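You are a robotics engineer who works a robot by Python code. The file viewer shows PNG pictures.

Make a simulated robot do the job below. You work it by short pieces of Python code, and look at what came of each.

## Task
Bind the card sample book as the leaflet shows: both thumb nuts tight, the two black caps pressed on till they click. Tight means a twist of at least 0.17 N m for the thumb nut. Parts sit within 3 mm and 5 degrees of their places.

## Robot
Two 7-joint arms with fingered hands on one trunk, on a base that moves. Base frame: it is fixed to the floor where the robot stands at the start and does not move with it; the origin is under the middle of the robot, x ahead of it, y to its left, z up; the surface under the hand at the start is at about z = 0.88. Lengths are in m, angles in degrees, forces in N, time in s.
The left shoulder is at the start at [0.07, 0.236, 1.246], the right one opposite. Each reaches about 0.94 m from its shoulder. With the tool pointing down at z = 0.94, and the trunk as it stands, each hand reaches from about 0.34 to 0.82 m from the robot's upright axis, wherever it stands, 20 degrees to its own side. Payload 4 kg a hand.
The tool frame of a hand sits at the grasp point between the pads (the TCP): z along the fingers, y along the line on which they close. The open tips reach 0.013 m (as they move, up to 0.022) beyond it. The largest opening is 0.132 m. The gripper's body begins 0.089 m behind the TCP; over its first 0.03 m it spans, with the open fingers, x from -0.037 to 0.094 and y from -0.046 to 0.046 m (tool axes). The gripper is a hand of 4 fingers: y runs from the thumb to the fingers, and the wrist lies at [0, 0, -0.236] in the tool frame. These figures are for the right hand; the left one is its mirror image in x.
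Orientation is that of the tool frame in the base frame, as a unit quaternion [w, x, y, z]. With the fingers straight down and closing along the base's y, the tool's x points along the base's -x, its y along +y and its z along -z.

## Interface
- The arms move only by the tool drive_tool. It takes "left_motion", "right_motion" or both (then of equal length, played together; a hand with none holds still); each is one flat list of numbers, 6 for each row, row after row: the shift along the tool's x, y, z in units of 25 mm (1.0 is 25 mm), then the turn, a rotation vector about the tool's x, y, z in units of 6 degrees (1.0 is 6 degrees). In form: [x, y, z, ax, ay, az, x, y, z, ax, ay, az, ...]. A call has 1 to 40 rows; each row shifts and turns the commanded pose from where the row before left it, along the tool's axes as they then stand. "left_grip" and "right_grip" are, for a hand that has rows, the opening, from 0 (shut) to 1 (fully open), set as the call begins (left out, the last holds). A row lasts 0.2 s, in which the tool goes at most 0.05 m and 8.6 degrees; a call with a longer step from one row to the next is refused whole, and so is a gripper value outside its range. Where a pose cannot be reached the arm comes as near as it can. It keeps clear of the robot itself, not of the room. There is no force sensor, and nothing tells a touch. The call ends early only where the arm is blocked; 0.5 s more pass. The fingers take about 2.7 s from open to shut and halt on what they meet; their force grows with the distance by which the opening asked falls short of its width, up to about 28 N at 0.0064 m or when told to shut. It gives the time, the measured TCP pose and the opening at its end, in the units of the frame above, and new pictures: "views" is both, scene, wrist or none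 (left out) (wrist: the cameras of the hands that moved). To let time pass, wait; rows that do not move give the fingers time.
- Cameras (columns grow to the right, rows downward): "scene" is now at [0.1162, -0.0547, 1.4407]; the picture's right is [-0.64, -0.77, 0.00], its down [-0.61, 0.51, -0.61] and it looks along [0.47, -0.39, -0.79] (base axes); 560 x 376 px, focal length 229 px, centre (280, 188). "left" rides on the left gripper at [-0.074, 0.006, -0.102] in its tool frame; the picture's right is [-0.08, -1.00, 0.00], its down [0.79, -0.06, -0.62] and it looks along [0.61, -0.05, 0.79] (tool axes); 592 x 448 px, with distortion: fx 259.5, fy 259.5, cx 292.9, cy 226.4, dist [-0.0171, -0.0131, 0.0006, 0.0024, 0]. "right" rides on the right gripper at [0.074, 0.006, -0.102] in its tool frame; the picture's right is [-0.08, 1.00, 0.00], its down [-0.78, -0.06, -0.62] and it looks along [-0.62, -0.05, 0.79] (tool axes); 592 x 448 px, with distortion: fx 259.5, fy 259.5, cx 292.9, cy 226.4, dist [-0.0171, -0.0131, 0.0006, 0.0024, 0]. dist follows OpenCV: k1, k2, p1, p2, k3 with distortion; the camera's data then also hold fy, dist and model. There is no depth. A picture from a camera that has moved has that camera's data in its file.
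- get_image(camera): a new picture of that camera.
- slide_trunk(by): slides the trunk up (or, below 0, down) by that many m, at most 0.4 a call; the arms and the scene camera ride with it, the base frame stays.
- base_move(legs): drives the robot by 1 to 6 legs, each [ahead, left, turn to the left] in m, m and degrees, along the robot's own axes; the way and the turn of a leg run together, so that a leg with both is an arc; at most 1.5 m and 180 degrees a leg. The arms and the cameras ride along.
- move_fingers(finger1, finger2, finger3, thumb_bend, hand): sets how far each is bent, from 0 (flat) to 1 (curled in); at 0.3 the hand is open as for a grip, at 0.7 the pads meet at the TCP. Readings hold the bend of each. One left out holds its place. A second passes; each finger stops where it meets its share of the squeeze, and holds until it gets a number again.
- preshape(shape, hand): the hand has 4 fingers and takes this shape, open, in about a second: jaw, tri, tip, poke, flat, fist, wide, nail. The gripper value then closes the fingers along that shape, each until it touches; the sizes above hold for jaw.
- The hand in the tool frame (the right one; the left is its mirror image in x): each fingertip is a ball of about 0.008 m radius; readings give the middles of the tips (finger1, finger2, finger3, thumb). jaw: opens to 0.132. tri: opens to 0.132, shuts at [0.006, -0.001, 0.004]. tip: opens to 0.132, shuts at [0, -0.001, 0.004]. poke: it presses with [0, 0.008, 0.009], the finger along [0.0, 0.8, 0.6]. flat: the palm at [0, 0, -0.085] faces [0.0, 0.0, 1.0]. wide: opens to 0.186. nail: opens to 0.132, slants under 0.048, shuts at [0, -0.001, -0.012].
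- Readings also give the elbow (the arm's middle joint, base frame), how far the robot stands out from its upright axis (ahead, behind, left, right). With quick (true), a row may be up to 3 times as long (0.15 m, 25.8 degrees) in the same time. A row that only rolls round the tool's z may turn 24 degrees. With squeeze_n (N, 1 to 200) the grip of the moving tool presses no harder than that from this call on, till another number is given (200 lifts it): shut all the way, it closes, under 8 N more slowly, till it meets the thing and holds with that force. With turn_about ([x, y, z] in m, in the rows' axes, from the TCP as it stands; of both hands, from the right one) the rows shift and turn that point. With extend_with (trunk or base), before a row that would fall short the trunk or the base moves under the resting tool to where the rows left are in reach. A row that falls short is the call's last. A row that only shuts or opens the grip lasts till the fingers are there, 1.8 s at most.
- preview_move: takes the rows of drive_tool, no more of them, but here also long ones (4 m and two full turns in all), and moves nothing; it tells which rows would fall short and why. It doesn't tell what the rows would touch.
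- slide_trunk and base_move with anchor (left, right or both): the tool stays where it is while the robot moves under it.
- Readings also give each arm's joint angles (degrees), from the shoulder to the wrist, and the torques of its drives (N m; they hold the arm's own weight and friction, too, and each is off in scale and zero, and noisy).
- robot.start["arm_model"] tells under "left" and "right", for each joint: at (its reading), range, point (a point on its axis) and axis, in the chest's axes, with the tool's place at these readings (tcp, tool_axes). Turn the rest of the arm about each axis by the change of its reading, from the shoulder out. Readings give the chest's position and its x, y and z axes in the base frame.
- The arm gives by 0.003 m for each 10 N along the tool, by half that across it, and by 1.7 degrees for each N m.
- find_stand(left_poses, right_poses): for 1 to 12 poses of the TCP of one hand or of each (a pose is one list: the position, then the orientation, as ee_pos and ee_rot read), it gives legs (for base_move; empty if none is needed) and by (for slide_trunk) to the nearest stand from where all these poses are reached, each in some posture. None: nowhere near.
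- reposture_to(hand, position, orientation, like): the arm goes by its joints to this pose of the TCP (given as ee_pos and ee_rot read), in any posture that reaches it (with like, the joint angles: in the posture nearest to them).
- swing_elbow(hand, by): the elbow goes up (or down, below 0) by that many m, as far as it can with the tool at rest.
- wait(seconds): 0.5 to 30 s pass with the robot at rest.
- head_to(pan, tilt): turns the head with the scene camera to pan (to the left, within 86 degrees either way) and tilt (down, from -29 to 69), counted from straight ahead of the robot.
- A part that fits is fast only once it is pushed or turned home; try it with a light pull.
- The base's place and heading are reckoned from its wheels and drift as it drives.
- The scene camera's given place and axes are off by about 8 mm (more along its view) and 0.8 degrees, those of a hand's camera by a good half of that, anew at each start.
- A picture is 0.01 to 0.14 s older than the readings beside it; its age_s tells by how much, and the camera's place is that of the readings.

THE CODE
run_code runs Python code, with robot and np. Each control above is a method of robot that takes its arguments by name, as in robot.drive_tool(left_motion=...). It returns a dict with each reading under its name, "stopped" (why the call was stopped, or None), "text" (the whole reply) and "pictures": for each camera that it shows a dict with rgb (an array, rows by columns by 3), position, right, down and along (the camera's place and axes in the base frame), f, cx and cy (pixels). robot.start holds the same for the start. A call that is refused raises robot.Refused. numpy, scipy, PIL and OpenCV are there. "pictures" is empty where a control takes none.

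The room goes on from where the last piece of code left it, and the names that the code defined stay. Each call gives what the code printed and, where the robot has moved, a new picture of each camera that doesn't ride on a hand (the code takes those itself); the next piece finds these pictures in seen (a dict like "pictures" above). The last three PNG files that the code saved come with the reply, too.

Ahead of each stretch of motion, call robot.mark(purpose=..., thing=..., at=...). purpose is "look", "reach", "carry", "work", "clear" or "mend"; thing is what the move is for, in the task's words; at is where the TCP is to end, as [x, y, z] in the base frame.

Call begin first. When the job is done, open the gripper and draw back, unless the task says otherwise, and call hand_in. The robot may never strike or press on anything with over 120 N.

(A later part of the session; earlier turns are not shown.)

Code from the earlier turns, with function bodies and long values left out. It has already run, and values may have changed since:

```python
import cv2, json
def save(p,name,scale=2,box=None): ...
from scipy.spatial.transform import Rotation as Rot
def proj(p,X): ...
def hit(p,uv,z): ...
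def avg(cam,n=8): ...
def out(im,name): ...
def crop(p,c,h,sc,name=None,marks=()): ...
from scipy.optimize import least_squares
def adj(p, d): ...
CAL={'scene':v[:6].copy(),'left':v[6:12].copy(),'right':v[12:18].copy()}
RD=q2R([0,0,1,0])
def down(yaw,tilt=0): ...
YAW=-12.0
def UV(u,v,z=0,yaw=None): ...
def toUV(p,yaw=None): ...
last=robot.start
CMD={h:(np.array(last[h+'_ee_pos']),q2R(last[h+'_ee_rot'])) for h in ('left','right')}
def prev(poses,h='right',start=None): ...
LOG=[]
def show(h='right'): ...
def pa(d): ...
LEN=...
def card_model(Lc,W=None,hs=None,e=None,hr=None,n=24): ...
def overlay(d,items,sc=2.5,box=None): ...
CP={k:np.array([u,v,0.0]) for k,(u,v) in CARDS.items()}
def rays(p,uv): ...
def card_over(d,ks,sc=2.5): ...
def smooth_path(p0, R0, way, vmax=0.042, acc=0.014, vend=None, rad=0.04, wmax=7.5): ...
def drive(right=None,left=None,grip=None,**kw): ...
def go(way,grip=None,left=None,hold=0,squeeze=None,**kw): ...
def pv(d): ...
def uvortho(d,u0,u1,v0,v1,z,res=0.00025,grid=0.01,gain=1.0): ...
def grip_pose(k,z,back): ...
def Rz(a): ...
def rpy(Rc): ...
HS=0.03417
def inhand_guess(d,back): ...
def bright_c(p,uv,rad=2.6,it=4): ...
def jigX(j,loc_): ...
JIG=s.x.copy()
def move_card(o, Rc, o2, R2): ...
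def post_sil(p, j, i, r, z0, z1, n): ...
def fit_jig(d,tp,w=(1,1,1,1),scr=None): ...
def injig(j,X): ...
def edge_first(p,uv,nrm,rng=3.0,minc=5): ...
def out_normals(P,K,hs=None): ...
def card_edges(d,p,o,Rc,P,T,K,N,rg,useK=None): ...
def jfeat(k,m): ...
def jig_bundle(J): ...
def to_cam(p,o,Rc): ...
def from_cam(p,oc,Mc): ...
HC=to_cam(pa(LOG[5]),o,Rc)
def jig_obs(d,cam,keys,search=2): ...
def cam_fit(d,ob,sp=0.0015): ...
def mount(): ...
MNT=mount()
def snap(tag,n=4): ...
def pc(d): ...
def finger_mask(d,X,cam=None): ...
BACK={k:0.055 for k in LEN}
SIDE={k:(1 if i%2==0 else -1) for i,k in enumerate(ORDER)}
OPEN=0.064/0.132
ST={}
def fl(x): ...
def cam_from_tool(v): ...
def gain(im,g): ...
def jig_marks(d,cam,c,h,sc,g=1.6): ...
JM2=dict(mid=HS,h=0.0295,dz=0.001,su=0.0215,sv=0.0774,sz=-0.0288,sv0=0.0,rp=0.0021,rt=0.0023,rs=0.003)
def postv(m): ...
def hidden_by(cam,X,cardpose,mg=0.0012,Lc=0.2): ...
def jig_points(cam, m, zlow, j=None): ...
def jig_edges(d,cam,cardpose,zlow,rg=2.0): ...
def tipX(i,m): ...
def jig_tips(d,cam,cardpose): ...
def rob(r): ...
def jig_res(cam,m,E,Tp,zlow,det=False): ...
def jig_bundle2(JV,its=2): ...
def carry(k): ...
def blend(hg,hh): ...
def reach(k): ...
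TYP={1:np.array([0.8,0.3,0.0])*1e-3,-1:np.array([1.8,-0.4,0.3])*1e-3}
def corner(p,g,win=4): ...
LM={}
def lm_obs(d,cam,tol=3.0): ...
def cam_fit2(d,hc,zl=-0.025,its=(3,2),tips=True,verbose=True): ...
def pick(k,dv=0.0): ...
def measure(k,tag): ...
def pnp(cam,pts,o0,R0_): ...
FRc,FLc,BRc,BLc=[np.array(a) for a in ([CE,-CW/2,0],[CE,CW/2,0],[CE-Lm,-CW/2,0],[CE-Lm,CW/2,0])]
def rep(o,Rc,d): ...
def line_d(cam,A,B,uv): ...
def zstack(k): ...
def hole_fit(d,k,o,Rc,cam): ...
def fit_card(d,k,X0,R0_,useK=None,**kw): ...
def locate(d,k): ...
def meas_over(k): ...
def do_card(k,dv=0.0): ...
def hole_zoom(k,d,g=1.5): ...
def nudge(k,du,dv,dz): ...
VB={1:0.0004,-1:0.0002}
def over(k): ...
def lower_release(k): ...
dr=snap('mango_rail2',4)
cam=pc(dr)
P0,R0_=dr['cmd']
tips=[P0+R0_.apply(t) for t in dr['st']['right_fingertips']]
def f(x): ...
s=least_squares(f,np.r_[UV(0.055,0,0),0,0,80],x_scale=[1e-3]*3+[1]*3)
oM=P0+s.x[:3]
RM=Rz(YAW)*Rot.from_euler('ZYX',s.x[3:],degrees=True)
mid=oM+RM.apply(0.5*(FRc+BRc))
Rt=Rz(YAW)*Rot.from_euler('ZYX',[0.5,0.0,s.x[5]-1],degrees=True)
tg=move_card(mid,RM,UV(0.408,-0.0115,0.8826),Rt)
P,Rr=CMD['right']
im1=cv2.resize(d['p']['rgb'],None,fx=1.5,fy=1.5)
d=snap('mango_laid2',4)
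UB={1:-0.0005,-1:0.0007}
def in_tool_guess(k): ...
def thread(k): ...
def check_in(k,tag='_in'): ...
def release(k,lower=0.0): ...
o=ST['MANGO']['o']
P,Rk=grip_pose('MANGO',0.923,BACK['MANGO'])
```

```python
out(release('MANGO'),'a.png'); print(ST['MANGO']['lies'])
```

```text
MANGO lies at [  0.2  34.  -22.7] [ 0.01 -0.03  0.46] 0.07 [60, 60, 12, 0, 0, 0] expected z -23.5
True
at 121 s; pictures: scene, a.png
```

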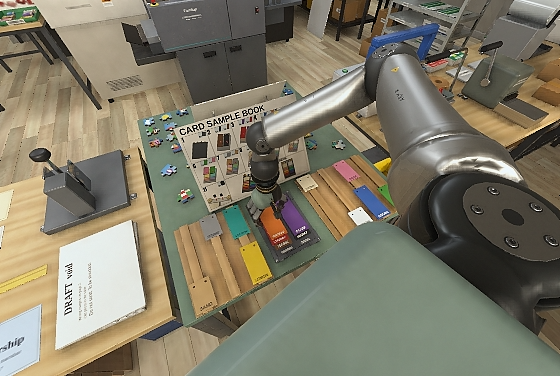

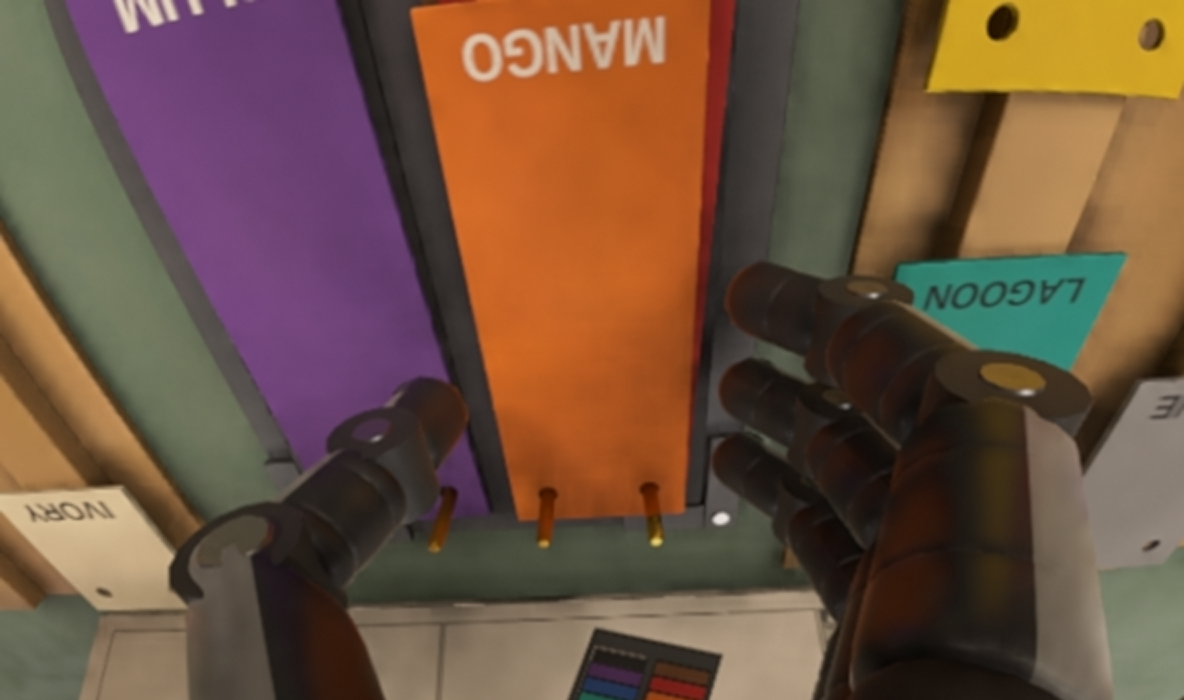

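```python
BOARD=np.zeros(3)  # du,dv (m), dyaw(deg) of the back board in its holder
def boardJ(b): return np.r_[toUV(jigX(JIG,[b[0],b[1],0])),JIG[3]+b[2]]
def jig_points(cam,m,zlow,b=None):
    j=boardJ(BOARD if b is None else b); o=[]; pvv=postv(m)
    for i in range(4):
        c=jigX(j,[0,pvv[i],0]); v=c-cam['position']; v[2]=0; v/=np.linalg.norm(v); s=np.array([-v[1],v[0],0])
        zs=np.arange(-0.0015,zlow,-0.001); r=np.where((zs>-0.009)&(i in(0,3)),m['rt'],m['rp'])
        for sg in (1,-1): o.append(('p%d%s'%(i,'+-'[sg<0]),c+sg*r[:,None]*s+np.outer(zs,[0,0,1]),np.tile([0,0,1.],(len(zs),1)),np.tile(sg*s,(len(zs),1))))
    a=np.linspace(0,2*np.pi,16,endpoint=False); cir=np.c_[np.cos(a),np.sin(a),0*a]; tg=np.c_[-np.sin(a),np.cos(a),0*a]
    for i,sg in enumerate((1,-1)): o.append(('s%d'%i,jigX(JIG,[m['su'],m['sv0']+sg*m['sv'],m['sz']])+cir*m['rs'],tg,cir))
    return o
def tipX(i,m,b=None): return jigX(boardJ(BOARD if b is None else b),[0,postv(m)[i],m['dz'] if i in(0,3) else 0])
def jig_res(cam,m,E,Tp,zlow,det=False,b=None):
    r={}
    for nm,X,T,N in jig_points(cam,m,zlow,b):
        if nm in E: idx,e,n=E[nm]; r[nm]=((proj(cam,X[idx])-e)*n).sum(1)
    for i,uv in Tp.items(): r['t%d'%i]=proj(cam,tipX(i,m,b))-uv
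    if det: return {k_:(np.round(v,1).tolist() if k_[0]=='t' else (len(v),round(float(np.median(v)),2))) for k_,v in r.items()}
    if not r: return np.zeros(1)
    return np.concatenate([rob(v/(np.array([0.25,0.25]) if k_ in('t1','t2') else np.array([0.3,0.7]))) if k_[0]=='t' else rob(v/0.25)*min(1,np.sqrt(3/len(v))) for k_,v in r.items()])
def board_fit(d,b0,sb=(0.002,0.002,0.3)):
    E,Tp,zl,ob=d['jo']; base=pa(d)
    def f(x):
        c=adj(base,x[:6]); b=x[6:]*[1,1,1000]
        return np.concatenate([x[:3]/0.0012,np.degrees(x[3:6])/0.1,(b-b0)/np.array(sb),jig_res(c,JM2,E,Tp,zl,b=b)]+[rob((proj(c,LM[k_])-uv)/0.15) for k_,uv in ob.items()])
    s=least_squares(f,np.r_[d['dv'],b0/[1,1,1000]],x_scale=1e-3); sd=np.sqrt(np.diag(np.linalg.inv(s.jac.T@s.jac)))
    return s.x[:6],s.x[6:]*[1,1,1000],sd[6:]*1e3
HBs={'bark':HC,'NIGHT':ST['NIGHT']['hb'],'CHERRY':ST['CHERRY']['hb'],'PLUM':ST['PLUM']['hb']}
for d in LOG:
    t=d['tag']
    if 'dv' in d and any(t.endswith(x) for x in ('_hov','_over','_rel','_c1','_in','_n')):
        if 'jo' not in d: cam_fit2(d,None if t.endswith('_rel') else HBs[t.split('_')[0]],-0.024,verbose=False,tips=not t.endswith('_in'))
        dv,b,sd=board_fit(d,np.zeros(3)); print('%-12s'%t,d['st']['time'],np.round(b*[1e3,1e3,1],2),np.round(sd,2),list(d['jo'][1]),list(d['jo'][3]))
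```

```text
bark_c1      16.2 [ 0.01 -0.01 -0.07] [0.33 0.16 0.28] [0, 3] ['A', 'B', 'C']
bark_hov     17.5 [ 0.12 -0.13 -0.07] [0.31 0.17 0.21] [0, 1, 2, 3] ['A', 'B']
bark_over    18.6 [-0.06  0.1  -0.  ] [0.35 0.29 0.3 ] [2] ['A', 'B']
bark_in      19.9 [ 0.05 -0.01 -0.  ] [0.47 0.16 0.27] [] ['A', 'B']
bark_rel     22.0 [ 0.08  0.05 -0.07] [0.28 0.15 0.23] [0, 1, 2] ['A', 'B']
NIGHT_hov    29.4 [-0.21 -0.05 -0.06] [0.34 0.2  0.29] [1, 3] ['A', 'C']
NIGHT_in     31.5 [-0.22 -0.13  0.  ] [0.44 0.2  0.3 ] [] ['A', 'C']
NIGHT_rel    34.8 [-0.39 -0.12  0.05] [0.24 0.16 0.23] [1, 2, 3] ['A', 'C']
CHERRY_hov   42.0 [-0.48 -0.24 -0.27] [0.31 0.16 0.22] [0, 1, 2, 3] ['A', 'B']
CHERRY_in    44.5 [-0.15 -0.32  0.14] [0.46 0.16 0.28] [] ['A', 'B']
CHERRY_rel   46.8 [-0.4   0.29 -0.03] [0.27 0.15 0.23] [0, 1, 2] ['A', 'B']
PLUM_hov     56.5 [-0.6   0.08 -0.28] [0.3  0.17 0.26] [1, 2, 3] ['A', 'C']
PLUM_over    57.9 [0. 0. 0.] [2.  2.  0.3] [] ['A', 'C']
PLUM_in      59.3 [-0.51  0.15 -0.1 ] [0.28 0.17 0.27] [2, 3] ['A', 'C']
PLUM_rel     61.7 [-0.57  0.3   0.01] [0.24 0.15 0.23] [1, 2, 3] ['A', 'C']
MANGO_hov    71.8 [-0.65  0.64 -0.16] [0.33 0.17 0.21] [0, 1, 2, 3] ['A', 'B']
MANGO_over   73.2 [-0.65  0.77 -0.  ] [0.35 0.29 0.3 ] [2] ['A', 'B']
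MANGO_in     74.9 [-0.46  0.54  0.01] [0.35 0.23 0.26] [0, 1, 2] ['A', 'B']
MANGO_hov    92.3 [-0.44  0.55 -0.02] [0.27 0.15 0.2 ] [0, 1, 2, 3] ['A', 'B']
MANGO_over   93.4 [-0.21  0.56 -0.  ] [0.35 0.29 0.3 ] [2] ['A', 'B']
MANGO_in     95.1 [-0.12  0.5  -0.1 ] [0.32 0.21 0.28] [0, 2] ['A', 'B']
MANGO_n      96.4 [0.34 0.21 0.  ] [1.66 0.79 0.3 ] [] ['A', 'B']
MANGO_rel    99.1 [-0.03 -0.94 -0.01] [0.29 0.19 0.24] [0, 1, 2] ['A', 'B']
MANGO_hov    116.8 [-0.1  -0.81  0.1 ] [0.31 0.16 0.21] [0, 1, 2] ['A', 'B']
MANGO_over   118.1 [ 0.33 -0.92  0.  ] [0.36 0.3  0.3 ] [2] ['A', 'B']
MANGO_in     119.7 [ 0.09 -0.96  0.  ] [1.65 0.82 0.3 ] [] ['A', 'B']
MANGO_rel    120.8 [-0.37 -0.9  -0.06] [0.28 0.15 0.24] [0, 1, 2] ['A', 'B']
at 121 s; pictures: none, as the robot has not moved
```

```python
BOARD=np.array([-0.0002,-0.00088,0.0]); UB={1:0.0,-1:0.0007}
def inb(X): return injig(boardJ(BOARD),X)
def bX(l): return jigX(boardJ(BOARD),l)
def cam_board(d,hc,zl,sb=0.0003,update=True,verbose=True,**kw):
    E,Tp=cam_fit2(d,hc,zl,verbose=False,**kw)
    dv,b,sd=board_fit(d,BOARD.copy(),(sb,sb,0.03)); d['dv']=dv
    if update: BOARD[:]=b
    if verbose: print('  board',np.round(b*[1e3,1e3,1],2),jig_res(pv(d),JM2,E,Tp,zl,True,b),{k_:np.round(proj(pv(d),LM[k_])-uv,1).tolist() for k_,uv in d['jo'][3].items()})
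    return E,Tp
def dbg(d,k,E,o,Rc):
    X=o+Rc.apply(card_model(LEN[k],n=60)[0])
    return overlay(d,[(proj(pv(d),X),(0,255,255)),(np.vstack([e for _,e,_ in E.values()]+[np.array(list(d['jo'][3].values())).reshape(-1,2)]),(255,0,0))],3.5,(120,185,480,345))[:560,:1260]
def carry(k):
    p0,R0_=CMD['right']; dd=dict(p=LOG[-1]['p'],cmd=CMD['right']); o,Rc=from_cam(pc(dd),*ST[k]['hc'])
    yaw=rpy(Rc)[2]; tg=move_card(o,Rz(YAW+yaw),bX(np.array([-0.030,SIDE[k]*HS,0.0078])-TYP[SIDE[k]]),Rz(YAW+JIG[3]))
    robot.mark(purpose='carry',thing=k+' card',at=fl(tg[0]+UV(0.03,0,-0.009)))
    via=tg[0]+UV(-0.008,0,0.016)
    go([(np.array([p0[0],p0[1],0.948]),R0_),(via,tg[1]),tg],acc=0.010,rad=0.025,vend=0.004,hold=1)
    return measure(k,'_hov')
def measure(k,tag):
    d=snap(k+tag,6)
    o,Rc,inf=fit_card(d,k,*from_cam(pa(d),*ST[k]['hc']),rngs=(3,3,2),cam=pa(d),prior=(0.003,0.003,0.003,3,3,2)); hc=to_cam(pa(d),o,Rc)
    E,Tp=cam_board(d,hc,zstack(k)+0.003); o,Rc=from_cam(pv(d),*hc); q_=inb(o)
    print(k,'hover',np.round(q_*1e3,1),rpy(Rc),'in tool',np.round(MNT[0]+MNT[1].apply(hc[0]),4),inf['res'],inf['n'],inf['bias'])
    ST[k].update(o=o,Rc=Rc,hc=hc,d=d)
    ST[k]['hov_ok']=inf['res']<0.2 and abs(q_[0]+0.03)<0.005 and abs(q_[1]-SIDE[k]*HS)<0.004 and abs(q_[2]-0.0075)<0.0045 and len(d['jo'][3])>=2
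    return dbg(d,k,E,o,Rc)
def over(k):
    d=ST[k]['d']; hc=blend(ST[k]['hg'],ST[k]['hc']); o,Rc=from_cam(pv(d),*hc); ST[k]['hb']=hc
    err=toUV(pv(d)['position']-pc(d)['position']); ch=0.4*(TYP[SIDE[k]]-err); ch[2]=min(ch[2],0)+0.7*max(ch[2],0)
    yaw=rpy(Rc)[2]; dy=np.clip(JIG[3]-yaw,-2,2)*0.9
    tg=move_card(o,Rz(0),bX(np.array([UB[SIDE[k]]-0.0005,SIDE[k]*HS,0.0062])-ch),Rz(dy))
    go([tg],acc=0.008,vend=0.003,hold=1)
    return meas_over(k)
def meas_over(k):
    hc=ST[k]['hb']; d2=snap(k+'_over',6)
    o,Rc,inf=fit_card(d2,k,*from_cam(pa(d2),*hc),rngs=(2.5,2),cam=pa(d2),prior=(0.003,0.003,0.003,3,3,2)); h2=to_cam(pa(d2),o,Rc)
    if np.linalg.norm(h2[0]-hc[0])<0.001: hc=(0.5*(hc[0]+h2[0]),h2[1])
    else: print('card moved',np.round((h2[0]-hc[0])*1e3,1)); hc=h2
    ST[k]['hb']=hc
    E,Tp=cam_board(d2,hc,zstack(k)+0.003,sb=0.00015,its=(2.5,2))
    o,Rc=from_cam(pv(d2),*hc); ST[k]['d_over']=d2; q_=inb(o)
    ST[k]['over_ok']=inf['res']<0.2 and abs(q_[0])<0.0025 and abs(q_[1]-SIDE[k]*HS)<0.0022 and 0.0033<q_[2]<0.011 and len(d2['jo'][3])>=2
    print(k,'over',np.round(q_*1e3,1),rpy(Rc),'err',np.round(toUV(pv(d2)['position']-pc(d2)['position'])*1e3,1),inf['res'],inf['bias'])
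    return dbg(d2,k,E,o,Rc)
def thread(k):
    d=ST[k]['d_over']; o,Rc=from_cam(pv(d),*ST[k]['hb']); q_=inb(o)
    cor=np.array([UB[SIDE[k]]-0.0004-q_[0],SIDE[k]*HS-q_[1]]); P,Rr=CMD['right']; P1=P+UV(cor[0],cor[1],0); print('correct',np.round(cor*1e3,1))
    zs=[0.6*q_[2]+0.4*0.0045]*(2 if np.linalg.norm(cor)>0.0006 else 1)+[0.0042,0.0025,0.0006,-0.0016]
    drive([(P1+[0,0,z-q_[2]],Rr) for z in zs]); show()
    return check_in(k)
def check_in(k,tag='_in'):
    hc=ST[k]['hb']; d=snap(k+tag,6)
    o,Rc,inf=fit_card(d,k,*from_cam(pa(d),*hc),rngs=(8,5,3,2),cam=pa(d),useK=(0,1,2),prior=(0.002,0.002,0.004,3,5,1)); h2=to_cam(pa(d),o,Rc)
    dt=MNT[1].apply(h2[0]-hc[0]); print('card shift in tool mm',np.round(dt*1e3,1),rpy(Rc),inf['res'])
    cam_board(d,h2,zstack(k)+0.003,sb=0.00015,update=False,verbose=False,tips=False); real=inb(from_cam(pv(d),*h2)[0]); print('  rigid',np.round(inb(from_cam(pv(d),*hc)[0])*1e3,1),'real',np.round(real*1e3,1))
    ST[k].update(d_in=d,real=real,dt=dt,ok=real[2]<0.0 and inf['res']<0.2 and last['right_gripper_width']>0.051)
    out(hole_zoom(k,d,1.2),'b.png')
    return overlay(d,[],3.5,(120,185,480,345))[:560,:1260]
def release(k,lower=0.0):
    if lower>0:
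        P,Rr=CMD['right']; n=int(np.ceil(lower/0.003)); drive([(P+[0,0,-lower*(i+1)/n],Rr) for i in range(n)]); show()
    robot.mark(purpose='clear',thing=k+' card',at=fl(CMD['right'][0]+[0,0,0.03]))
    drive([CMD['right']],grip=OPEN); d=snap(k+'_rel'); ST[k]['lies']=False
    try:
        cam_board(d,None,zstack(k)+0.003,sb=0.0005,verbose=False)
        o,Rc,inf=fit_card(d,k,bX([0,SIDE[k]*HS,zstack(k)]),Rz(YAW+JIG[3]),rngs=(3,3,2),useK=(0,1,2),cam=pv(d),prior=(.001,.001,.003,.1,.1,2)); q_=inb(o); print(k,'lies at',np.round(q_*1e3,1),rpy(Rc),inf['res'],inf['n'],'expected z',round(zstack(k)*1e3,1),'board',np.round(BOARD*1e3,2))
        ST[k]['lies']=abs(q_[2]-zstack(k))<0.002 and inf['res']<0.2 and inf['n'][2]>=8
    except Exception as ex: print(ex)
    return cv2.resize(d['p']['rgb'],None,fx=2,fy=2,interpolation=cv2.INTER_CUBIC)[:700]
for k in ('OCEAN','LEMON','LAGOON','ROSE','GRASS'): BACK[k]=0.05
out(reach('OCEAN'),'a.png')
```

```text
t 124.5 right uvz [ 0.3958 -0.53    0.9235] err mm [2.8 0.9 0.5] deg [-0.01  0.11  0.16] w 0.0633 j [94.7, 102.3, -121.0, 101.3, -64.2, -6.0, 9.4]
OCEAN at [ 0.4418 -0.5315  0.8938] [-0.1   0.23  0.29] expected [ 0.443  -0.5318  0.4801] 0.06 [60, 60, 12, 0, 12, 12] [-0.02, -0.01, 0.13, None, -0.12, 0.04] 35.5
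at 125 s; pictures: scene, a.png
```

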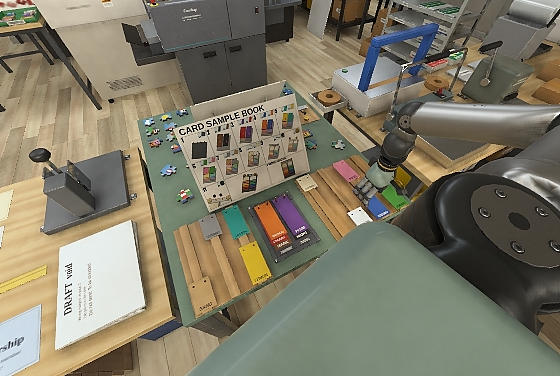

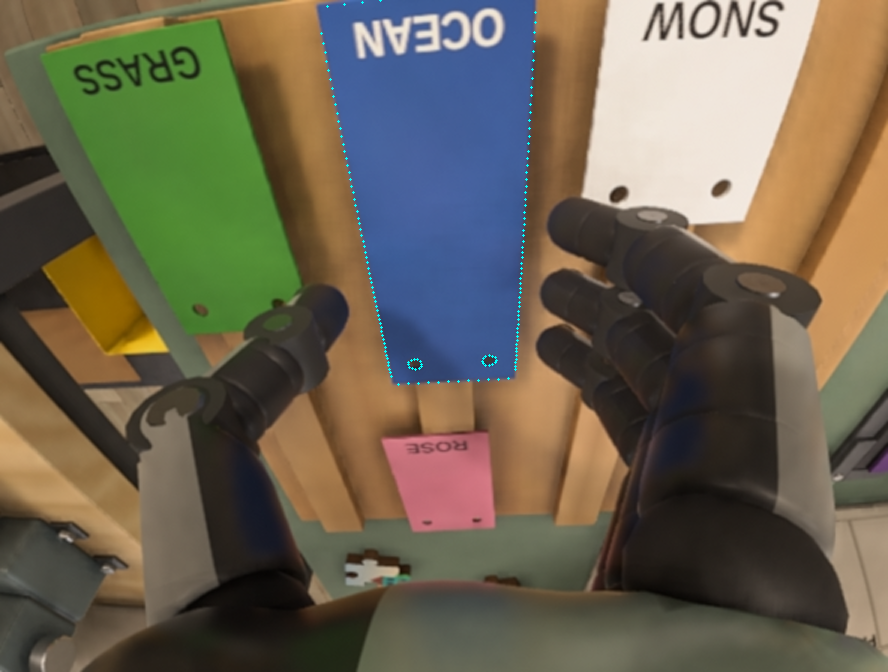

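```python
do_card('OCEAN',-0.0008); print(ST['OCEAN']['ok'])
```

```text
t 125.6 right uvz [ 0.3976 -0.5316  0.8995] err mm [ 3.4 -0.7  0.2] deg [ 0.1   0.13 -0.22] w 0.0633 j [92.6, 99.6, -124.7, 99.1, -58.3, -5.2, 10.0]
grip 0.0536 [[0.0226, 0.0348, 0.005], [-0.0007, 0.0346, 0.0055], [-0.023, 0.0341, 0.0044], [0.0002, -0.0364, 0.0026]]
in tool [-0.0483 -0.0016  0.0048] [0.27 0.11 0.27] 0.08 [38, 52, 12, 0, 12, 12]
t 130.9 right uvz [ 0.4657 -0.2439  0.9312] err mm [ 0.9 -1.1  1. ] deg [ 0.1   0.13 -0.36] w 0.0 j [89.4, 64.0, -117.8, 116.2, -64.3, -12.3, 61.3]
  board [-0.34 -0.96 -0.  ] {'p2+': (5, 0.16), 'p2-': (8, 0.01), 'p3+': (5, -0.0), 'p3-': (4, 0.48), 's1': (10, 0.0), 't2': [-0.2, -0.2], 't3': [-0.7, 1.5]} {'C': [-0.1, 0.1]}
OCEAN hover [-28.4 -33.7   5.5] [-5.19  0.14  1.03] in tool [-0.0486  0.0004  0.0066] 0.57 [12, 7, 8, 0, 0, 6] [-0.22, 0.05, -0.05, None, None, -0.34]
False
at 131 s; pictures: scene, a.png
```

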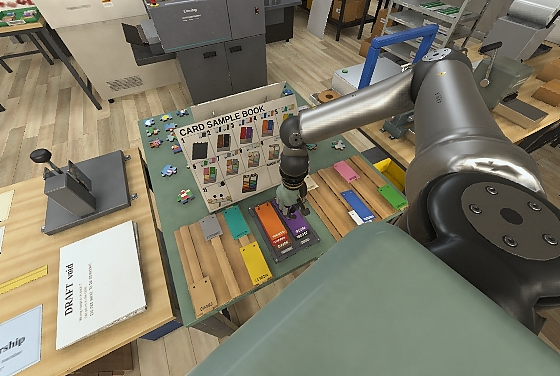

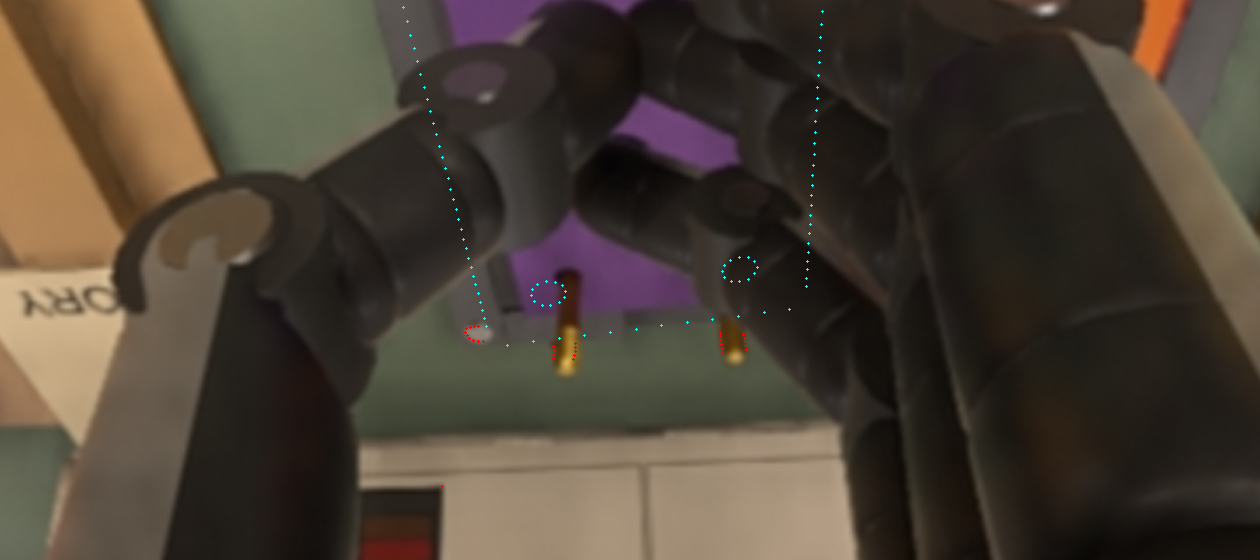

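```python
S=avg('scene',8); save(S,'b.png',9,(295,130,425,240))
d=snap('ocean_drop',4); save(d['p'],'a.png',2)
Sa=adj(S,CAL['scene']); dS=dict(p=S); 
def uvortho_cam(p,u0,u1,v0,v1,z,res=0.0004,grid=0.02):
    us=np.arange(u1,u0,-res); vs=np.arange(v1,v0,-res); U,Vv=np.meshgrid(us,vs,indexing='ij'); a=np.radians(YAW)
    X=np.stack([U*np.cos(a)-Vv*np.sin(a),U*np.sin(a)+Vv*np.cos(a),np.full_like(U,z)],-1); uv=proj(p,X).astype(np.float32)
    im=cv2.remap(p['rgb'],uv[...,0],uv[...,1],cv2.INTER_CUBIC)
    for gu in np.arange(np.ceil(u0/grid)*grid,u1,grid):
        r=int(round((u1-gu)/res)); cv2.putText(im,'%.0f'%(gu*1000),(2,r+4),0,0.38,(255,255,0),1)
        for gv in np.arange(np.ceil(v0/grid)*grid,v1,grid): cv2.drawMarker(im,(int(round((v1-gv)/res)),r),(0,255,255),0,3,1)
    for gv in np.arange(np.ceil(v0/grid)*grid,v1,grid): cv2.putText(im,'%.0f'%(gv*1000),(int(round((v1-gv)/res))-16,10),0,0.35,(255,255,0),1)
    return im
out(uvortho_cam(Sa,0.28,0.62,-0.68,-0.28,0.896),'c.png')
```

```text
at 131 s; pictures: b.png, a.png, c.png
```

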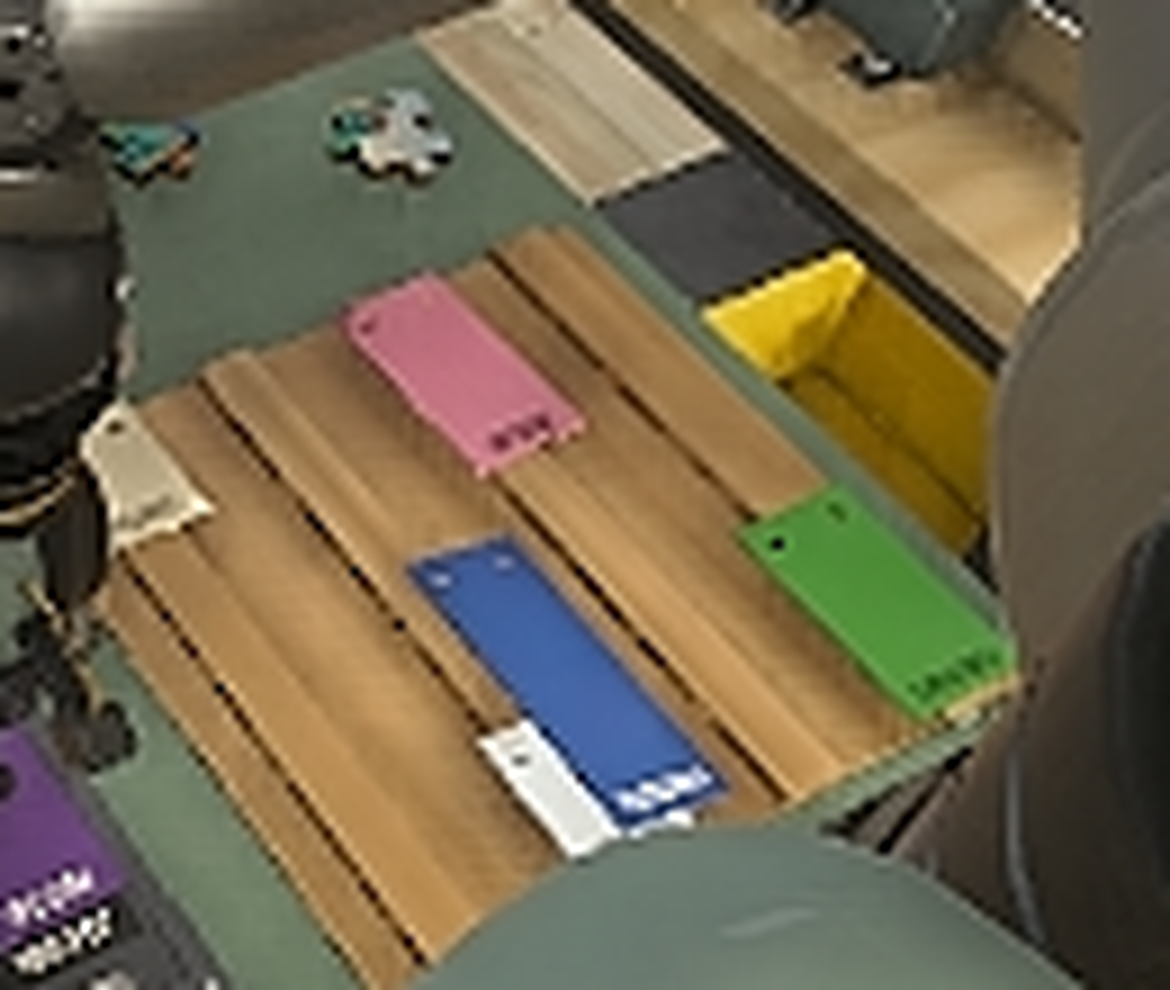

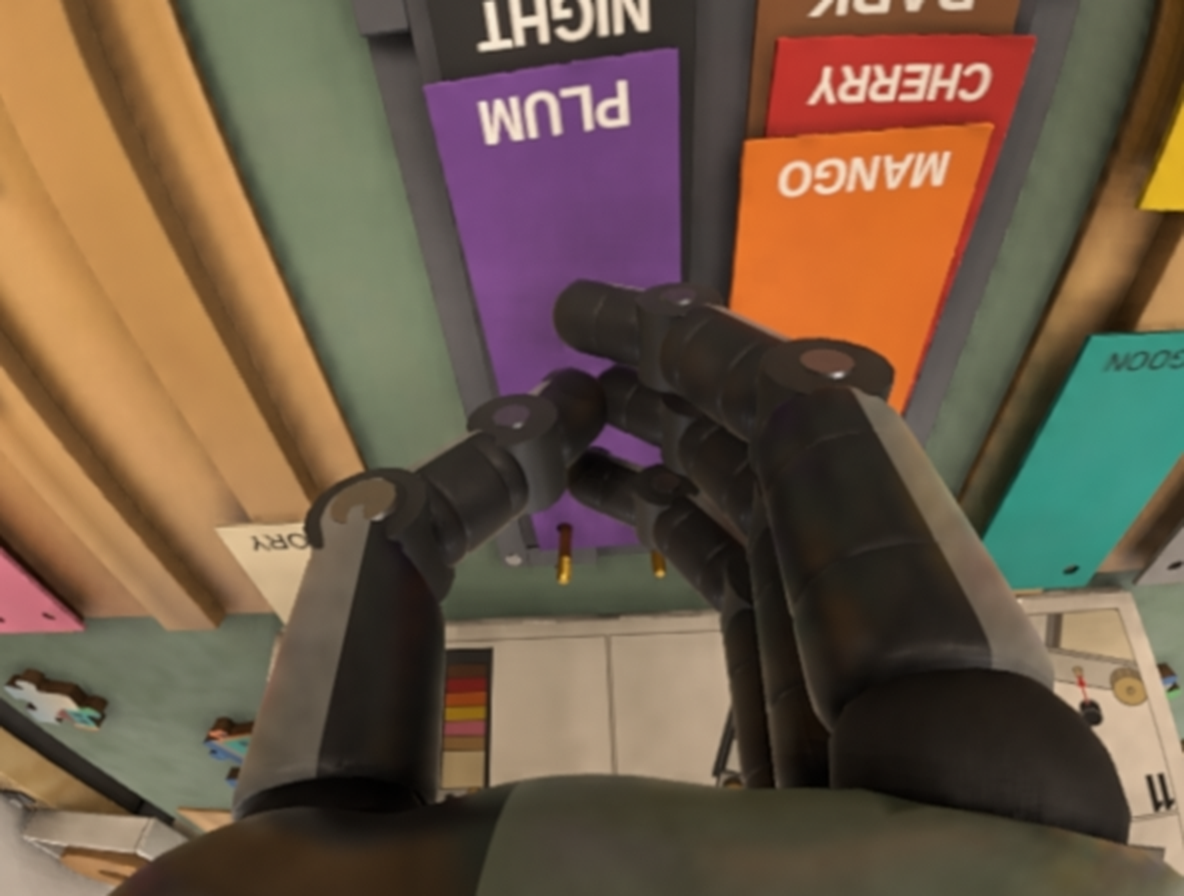

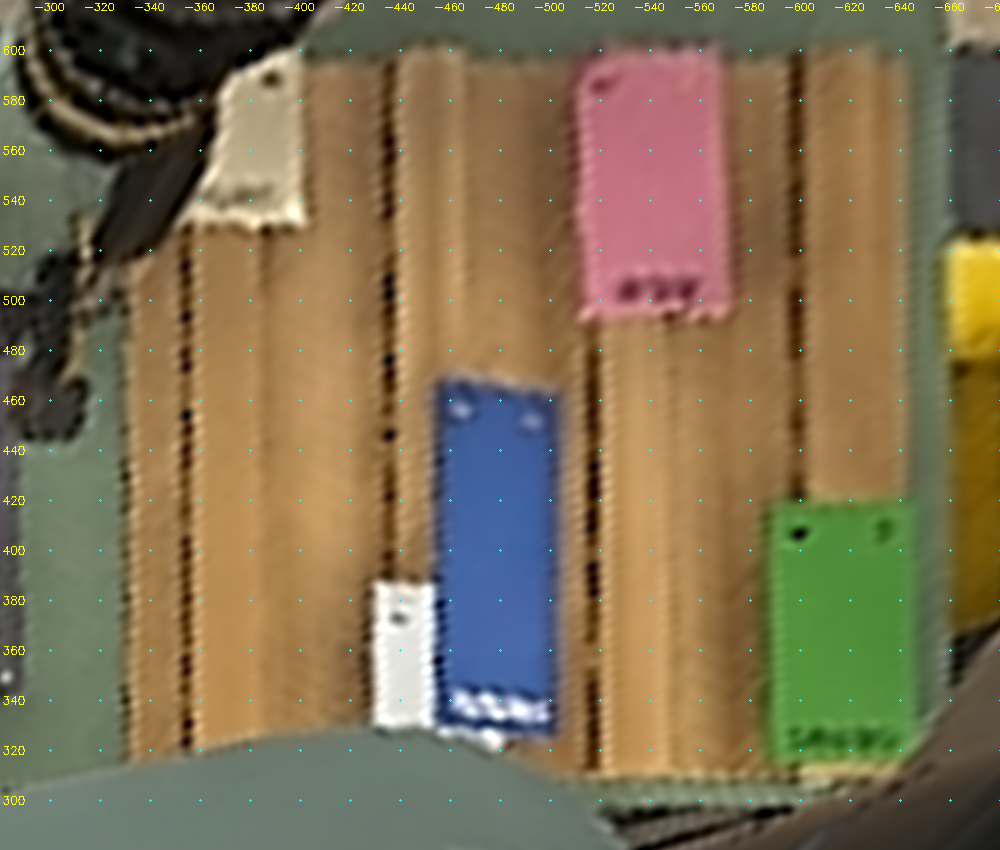

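```python
BOARD[:]=[-0.0002,-0.00088,0.0]
p0,R0_=CMD['right']; tgt=UV(0.44,-0.468,0.955)
robot.mark(purpose='mend',thing='OCEAN card',at=fl(tgt))
go([(p0+UV(-0.005,-0.01,0.024),R0_),(tgt,down(-11.6))],grip=0.008/0.132,vend=0.005,hold=1,rad=0.02)
d=snap('ocean_look',6); save(d['p'],'a.png',2.5); print(last['right_fingertips'])
```

```text
t 133.7 right uvz [ 0.443  -0.4692  0.9554] err mm [ 3.  -1.2  0.4] deg [ 0.1   0.13 -0.33] w 0.0066 j [91.6, 94.3, -112.6, 105.6, -69.8, -5.6, 22.2]
[[0.0227, 0.0124, 0.0059], [0.0005, 0.01, 0.0052], [-0.0225, 0.0124, 0.005], [0.0004, -0.0128, 0.0041]]
at 134 s; pictures: scene, a.png
```

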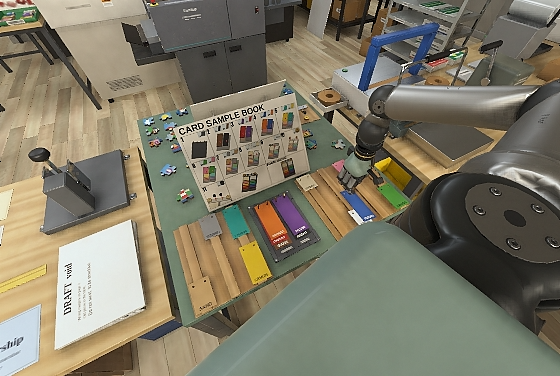

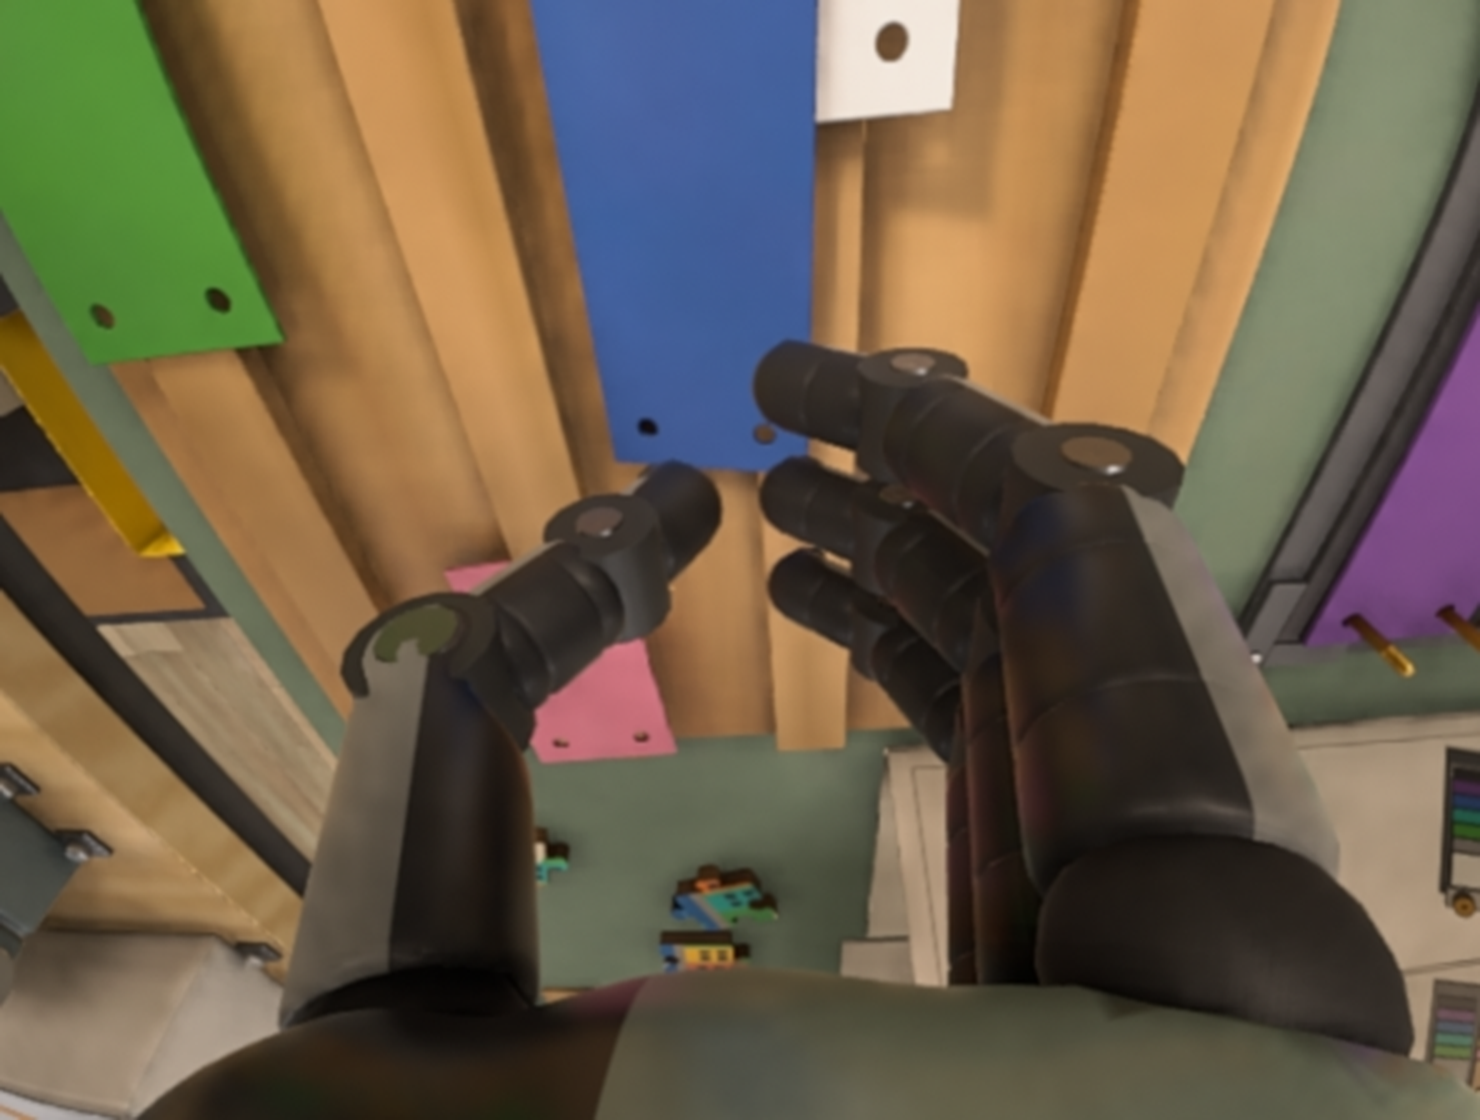

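```python
d=LOG[-1]; cam=pa(d); px=lambda a,b: np.array([a,b])/2.5-0.3
pts={'hR':(np.array([0,-HS/2,0]),px(647,427)),'hL':(np.array([0,HS/2,0]),px(764,434)),'FR':(FRc,px(616,461))}
def f(x):
    o=UV(*x[:3]); Rc=Rz(YAW)*Rot.from_euler('ZYX',x[3:],degrees=True); W=lambda P:o+Rc.apply(P)
    r=[a for P,uv in pts.values() for a in (proj(cam,W(P))-uv)/0.5]
    r+=[line_d(cam,W(FRc),W(BRc),px(*uv))/0.5 for uv in [(531,5),(575,240)]]+[line_d(cam,W(FLc),W(BLc),px(*uv))/0.5 for uv in [(818,5),(812,300)]]
    return np.array(r)
s=least_squares(f,[0.455,-0.48,0.893,0,0,18],x_scale=[1e-3]*3+[1]*3)
o,Rc,inf=fit_card(d,'OCEAN',UV(*s.x[:3]),Rz(YAW)*Rot.from_euler('ZYX',s.x[3:],degrees=True),rngs=(3,2),cam=cam)
print(np.round(toUV(o)*1e3,1),np.round((Rz(YAW).inv()*Rc).as_euler('ZYX',degrees=True),1),inf['res'],inf['n'])
for nm,P in [('FR',FRc),('FL',FLc),('BR',BRc),('BL',BLc)]: print(nm,np.round(toUV(o+Rc.apply(P))*1e3,1))
for nm,uv,z in [('railL',(777,745),0.893),('railL',(757,490),0.893),('railR',(844,745),0.893),('railR',(863,130),0.893),('orailR',(456,5),0.893),('orailR',(578,480),0.893),('rose',(676,751),0.895),('rose',(447,572),0.895)]:
    print(nm,np.round(toUV(hit(cam,px(*uv),z))*1e3,1))
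for z in (0.895,0.90,0.905): print('snow corner, hole',z,np.round(toUV(hit(cam,px(951,108),z))*1e3,1),np.round(toUV(hit(cam,px(891,42),z))*1e3,1),np.round(toUV(hit(cam,px(818,123),z))*1e3,1))
print(np.round(toUV(cam['position']-pc(d)['position'])*1e3,1))
```

```text
[ 455.5 -480.6  892.3] [-1.3  2.8 11.8] 0.05 [28, 47, 6, 0, 12, 12]
FR [ 466.7 -509.6  885.7]
FL [ 468.6 -452.3  897.7]
BR [ 326.1 -506.3  892.6]
BL [ 328.  -449.   904.5]
railL [ 598.8 -465.   893. ]
railL [ 475.5 -466.8  893. ]
railR [ 600.6 -437.2  893. ]
railR [ 386.2 -439.1  893. ]
orailR [ 357.5 -521.6  893. ]
orailR [ 468.2 -520.1  893. ]
rose [ 597.5 -507.1  895. ]
rose [ 498.2 -570.6  895. ]
snow corner, hole 0.895 [ 383.3 -421.   895. ] [ 371.1 -434.4  895. ] [ 384.1 -449.1  895. ]
snow corner, hole 0.9 [ 383.1 -422.3  900. ] [ 371.2 -435.3  900. ] [ 383.8 -449.6  900. ]
snow corner, hole 0.905 [ 382.8 -423.6  905. ] [ 371.3 -436.2  905. ] [ 383.6 -450.   905. ]
[ 3.6 -0.7  1. ]
at 134 s; pictures: none, as the robot has not moved
```

```python
Rp=Rz(YAW)*Rot.from_euler('ZYX',[0.0,0.8,-10],degrees=True)*Rz(-YAW)*down(YAW)
ft=np.array([0,0.0117,0.0053]); C0=UV(0.432-0.0025,-0.4615+0.0008,0.9022-0.0005); P1=C0-Rp.apply(ft)
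print([np.round(toUV(P1+Rp.apply(t))*1e3,1) for t in last['right_fingertips']]); print(prev([(P1,Rp),(P1+UV(0.06,0.019,0),Rp)])[:60])
robot.mark(purpose='mend',thing='OCEAN card',at=fl(P1+UV(0.03,0.006,0)))
a=smooth_path(*CMD['right'],[(P1+[0,0,0.016],Rp)],acc=0.008,vend=0.005)+[(P1+[0,0,z],Rp) for z in (0.011,0.007,0.004,0.0015,0.0,0.0)]
drive(a); show(); print(last['right_fingertips'])
d=snap('ocean_press',4); save(d['p'],'a.png',2.2)
```

```text
[array([ 406.8, -460.1,  901.3]), array([ 429. , -462.4,  902.1]), array([ 452. , -460. ,  901.6]), array([ 429.2, -484.6,  907.1])]
every row is in reach
right fingertips at the last pose, as 
t 136.4 right uvz [ 0.4308 -0.4697  0.911 ] err mm [1.2 1.6 2. ] deg [ 0.21  0.12 -0.18] w 0.0072 j [85.2, 87.8, -117.0, 106.7, -64.8, -17.0, 29.8]
[[0.0231, 0.0114, 0.0048], [0.001, 0.0119, 0.0054], [-0.0225, 0.0124, 0.005], [0.0004, -0.0128, 0.0041]]
at 136 s; pictures: scene, a.png
```

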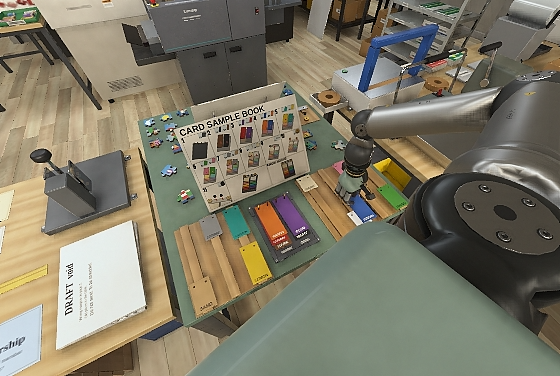

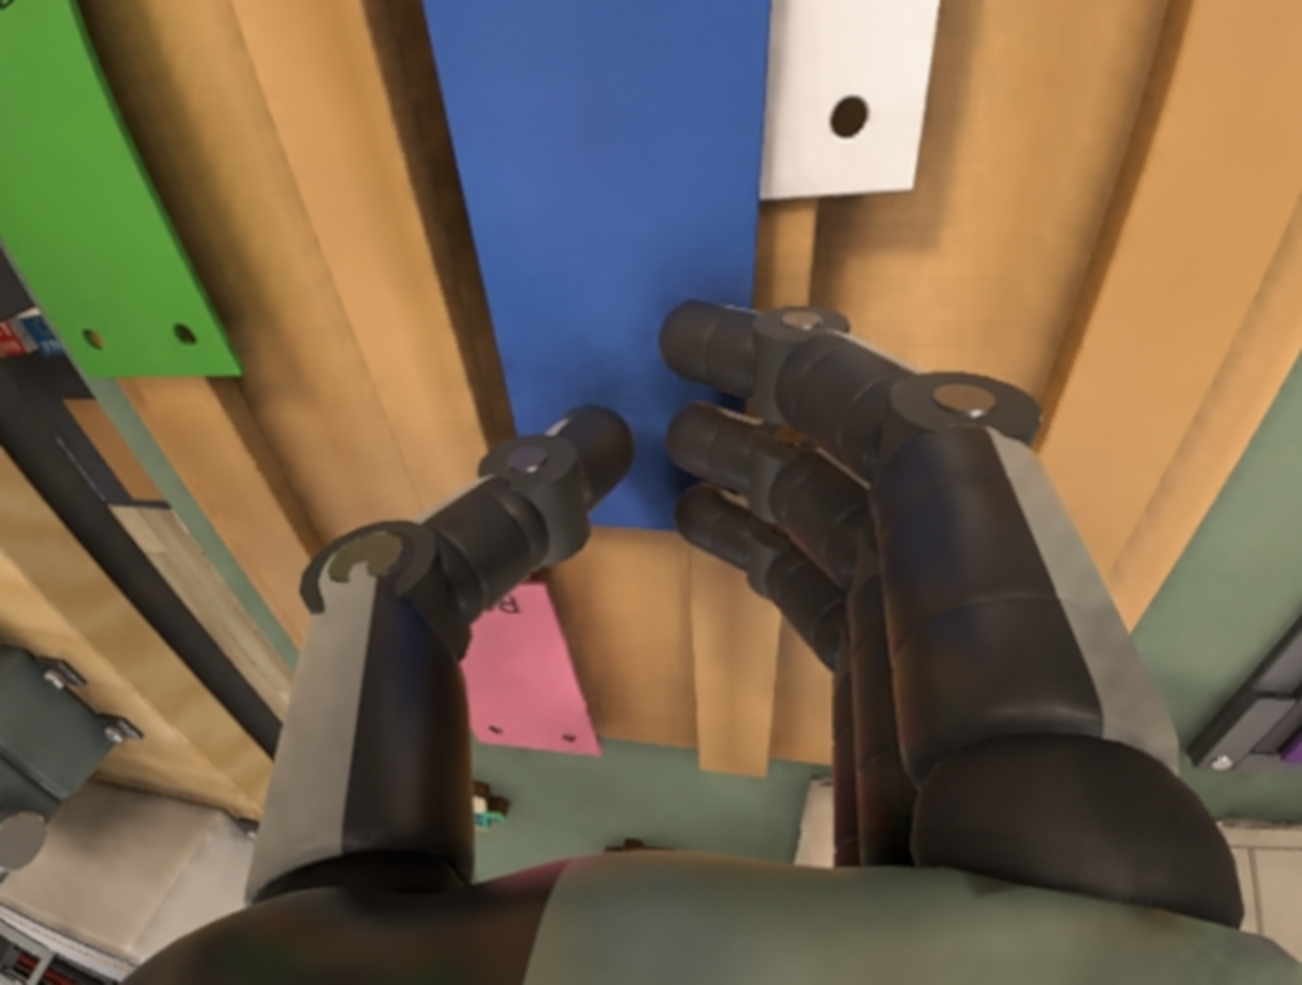

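```python
d=LOG[-1]; o,Rc,inf=fit_card(d,'OCEAN',UV(0.4555,-0.4815,0.8955),Rz(YAW-1.3),rngs=(12,6,3,2),cam=pa(d),useK=(0,1,2),prior=(0.003,0.003,0.002,5,2,2))
print(np.round(toUV(o)*1e3,1),rpy(Rc),inf['res'],inf['n'])
go([(P1+UV(0.030,0.007,0),Rp)],acc=0.004,vmax=0.008,vend=0.004)
d=snap('ocean_drag1',4); save(d['p'],'a.png',2.2)
o,Rc,inf=fit_card(d,'OCEAN',o+UV(0.03,0.007,0),Rc,rngs=(12,6,3,2),cam=pa(d),useK=(0,1,2),prior=(0.006,0.003,0.002,5,2,2))
print(np.round(toUV(o)*1e3,1),rpy(Rc),inf['res'],inf['n'])
S=avg('scene',4); save(S,'b.png',7,(295,130,425,240))
```

```text
[ 455.4 -482.3  894.6] [-0.47  2.35 -1.84] 0.05 [22, 40, 6, 0, 0, 0]
t 137.9 right uvz [ 0.4596 -0.4652  0.9115] err mm [-0.  -0.9  2.5] deg [ 0.21  0.13 -0.06] w 0.0071 j [84.9, 83.2, -115.9, 102.3, -65.4, -14.9, 30.4]
[ 485.2 -481.4  894.6] [ 0.55  2.23 -2.31] 0.06 [21, 42, 0, 0, 0, 0]
at 138 s; pictures: scene, a.png, b.png
```

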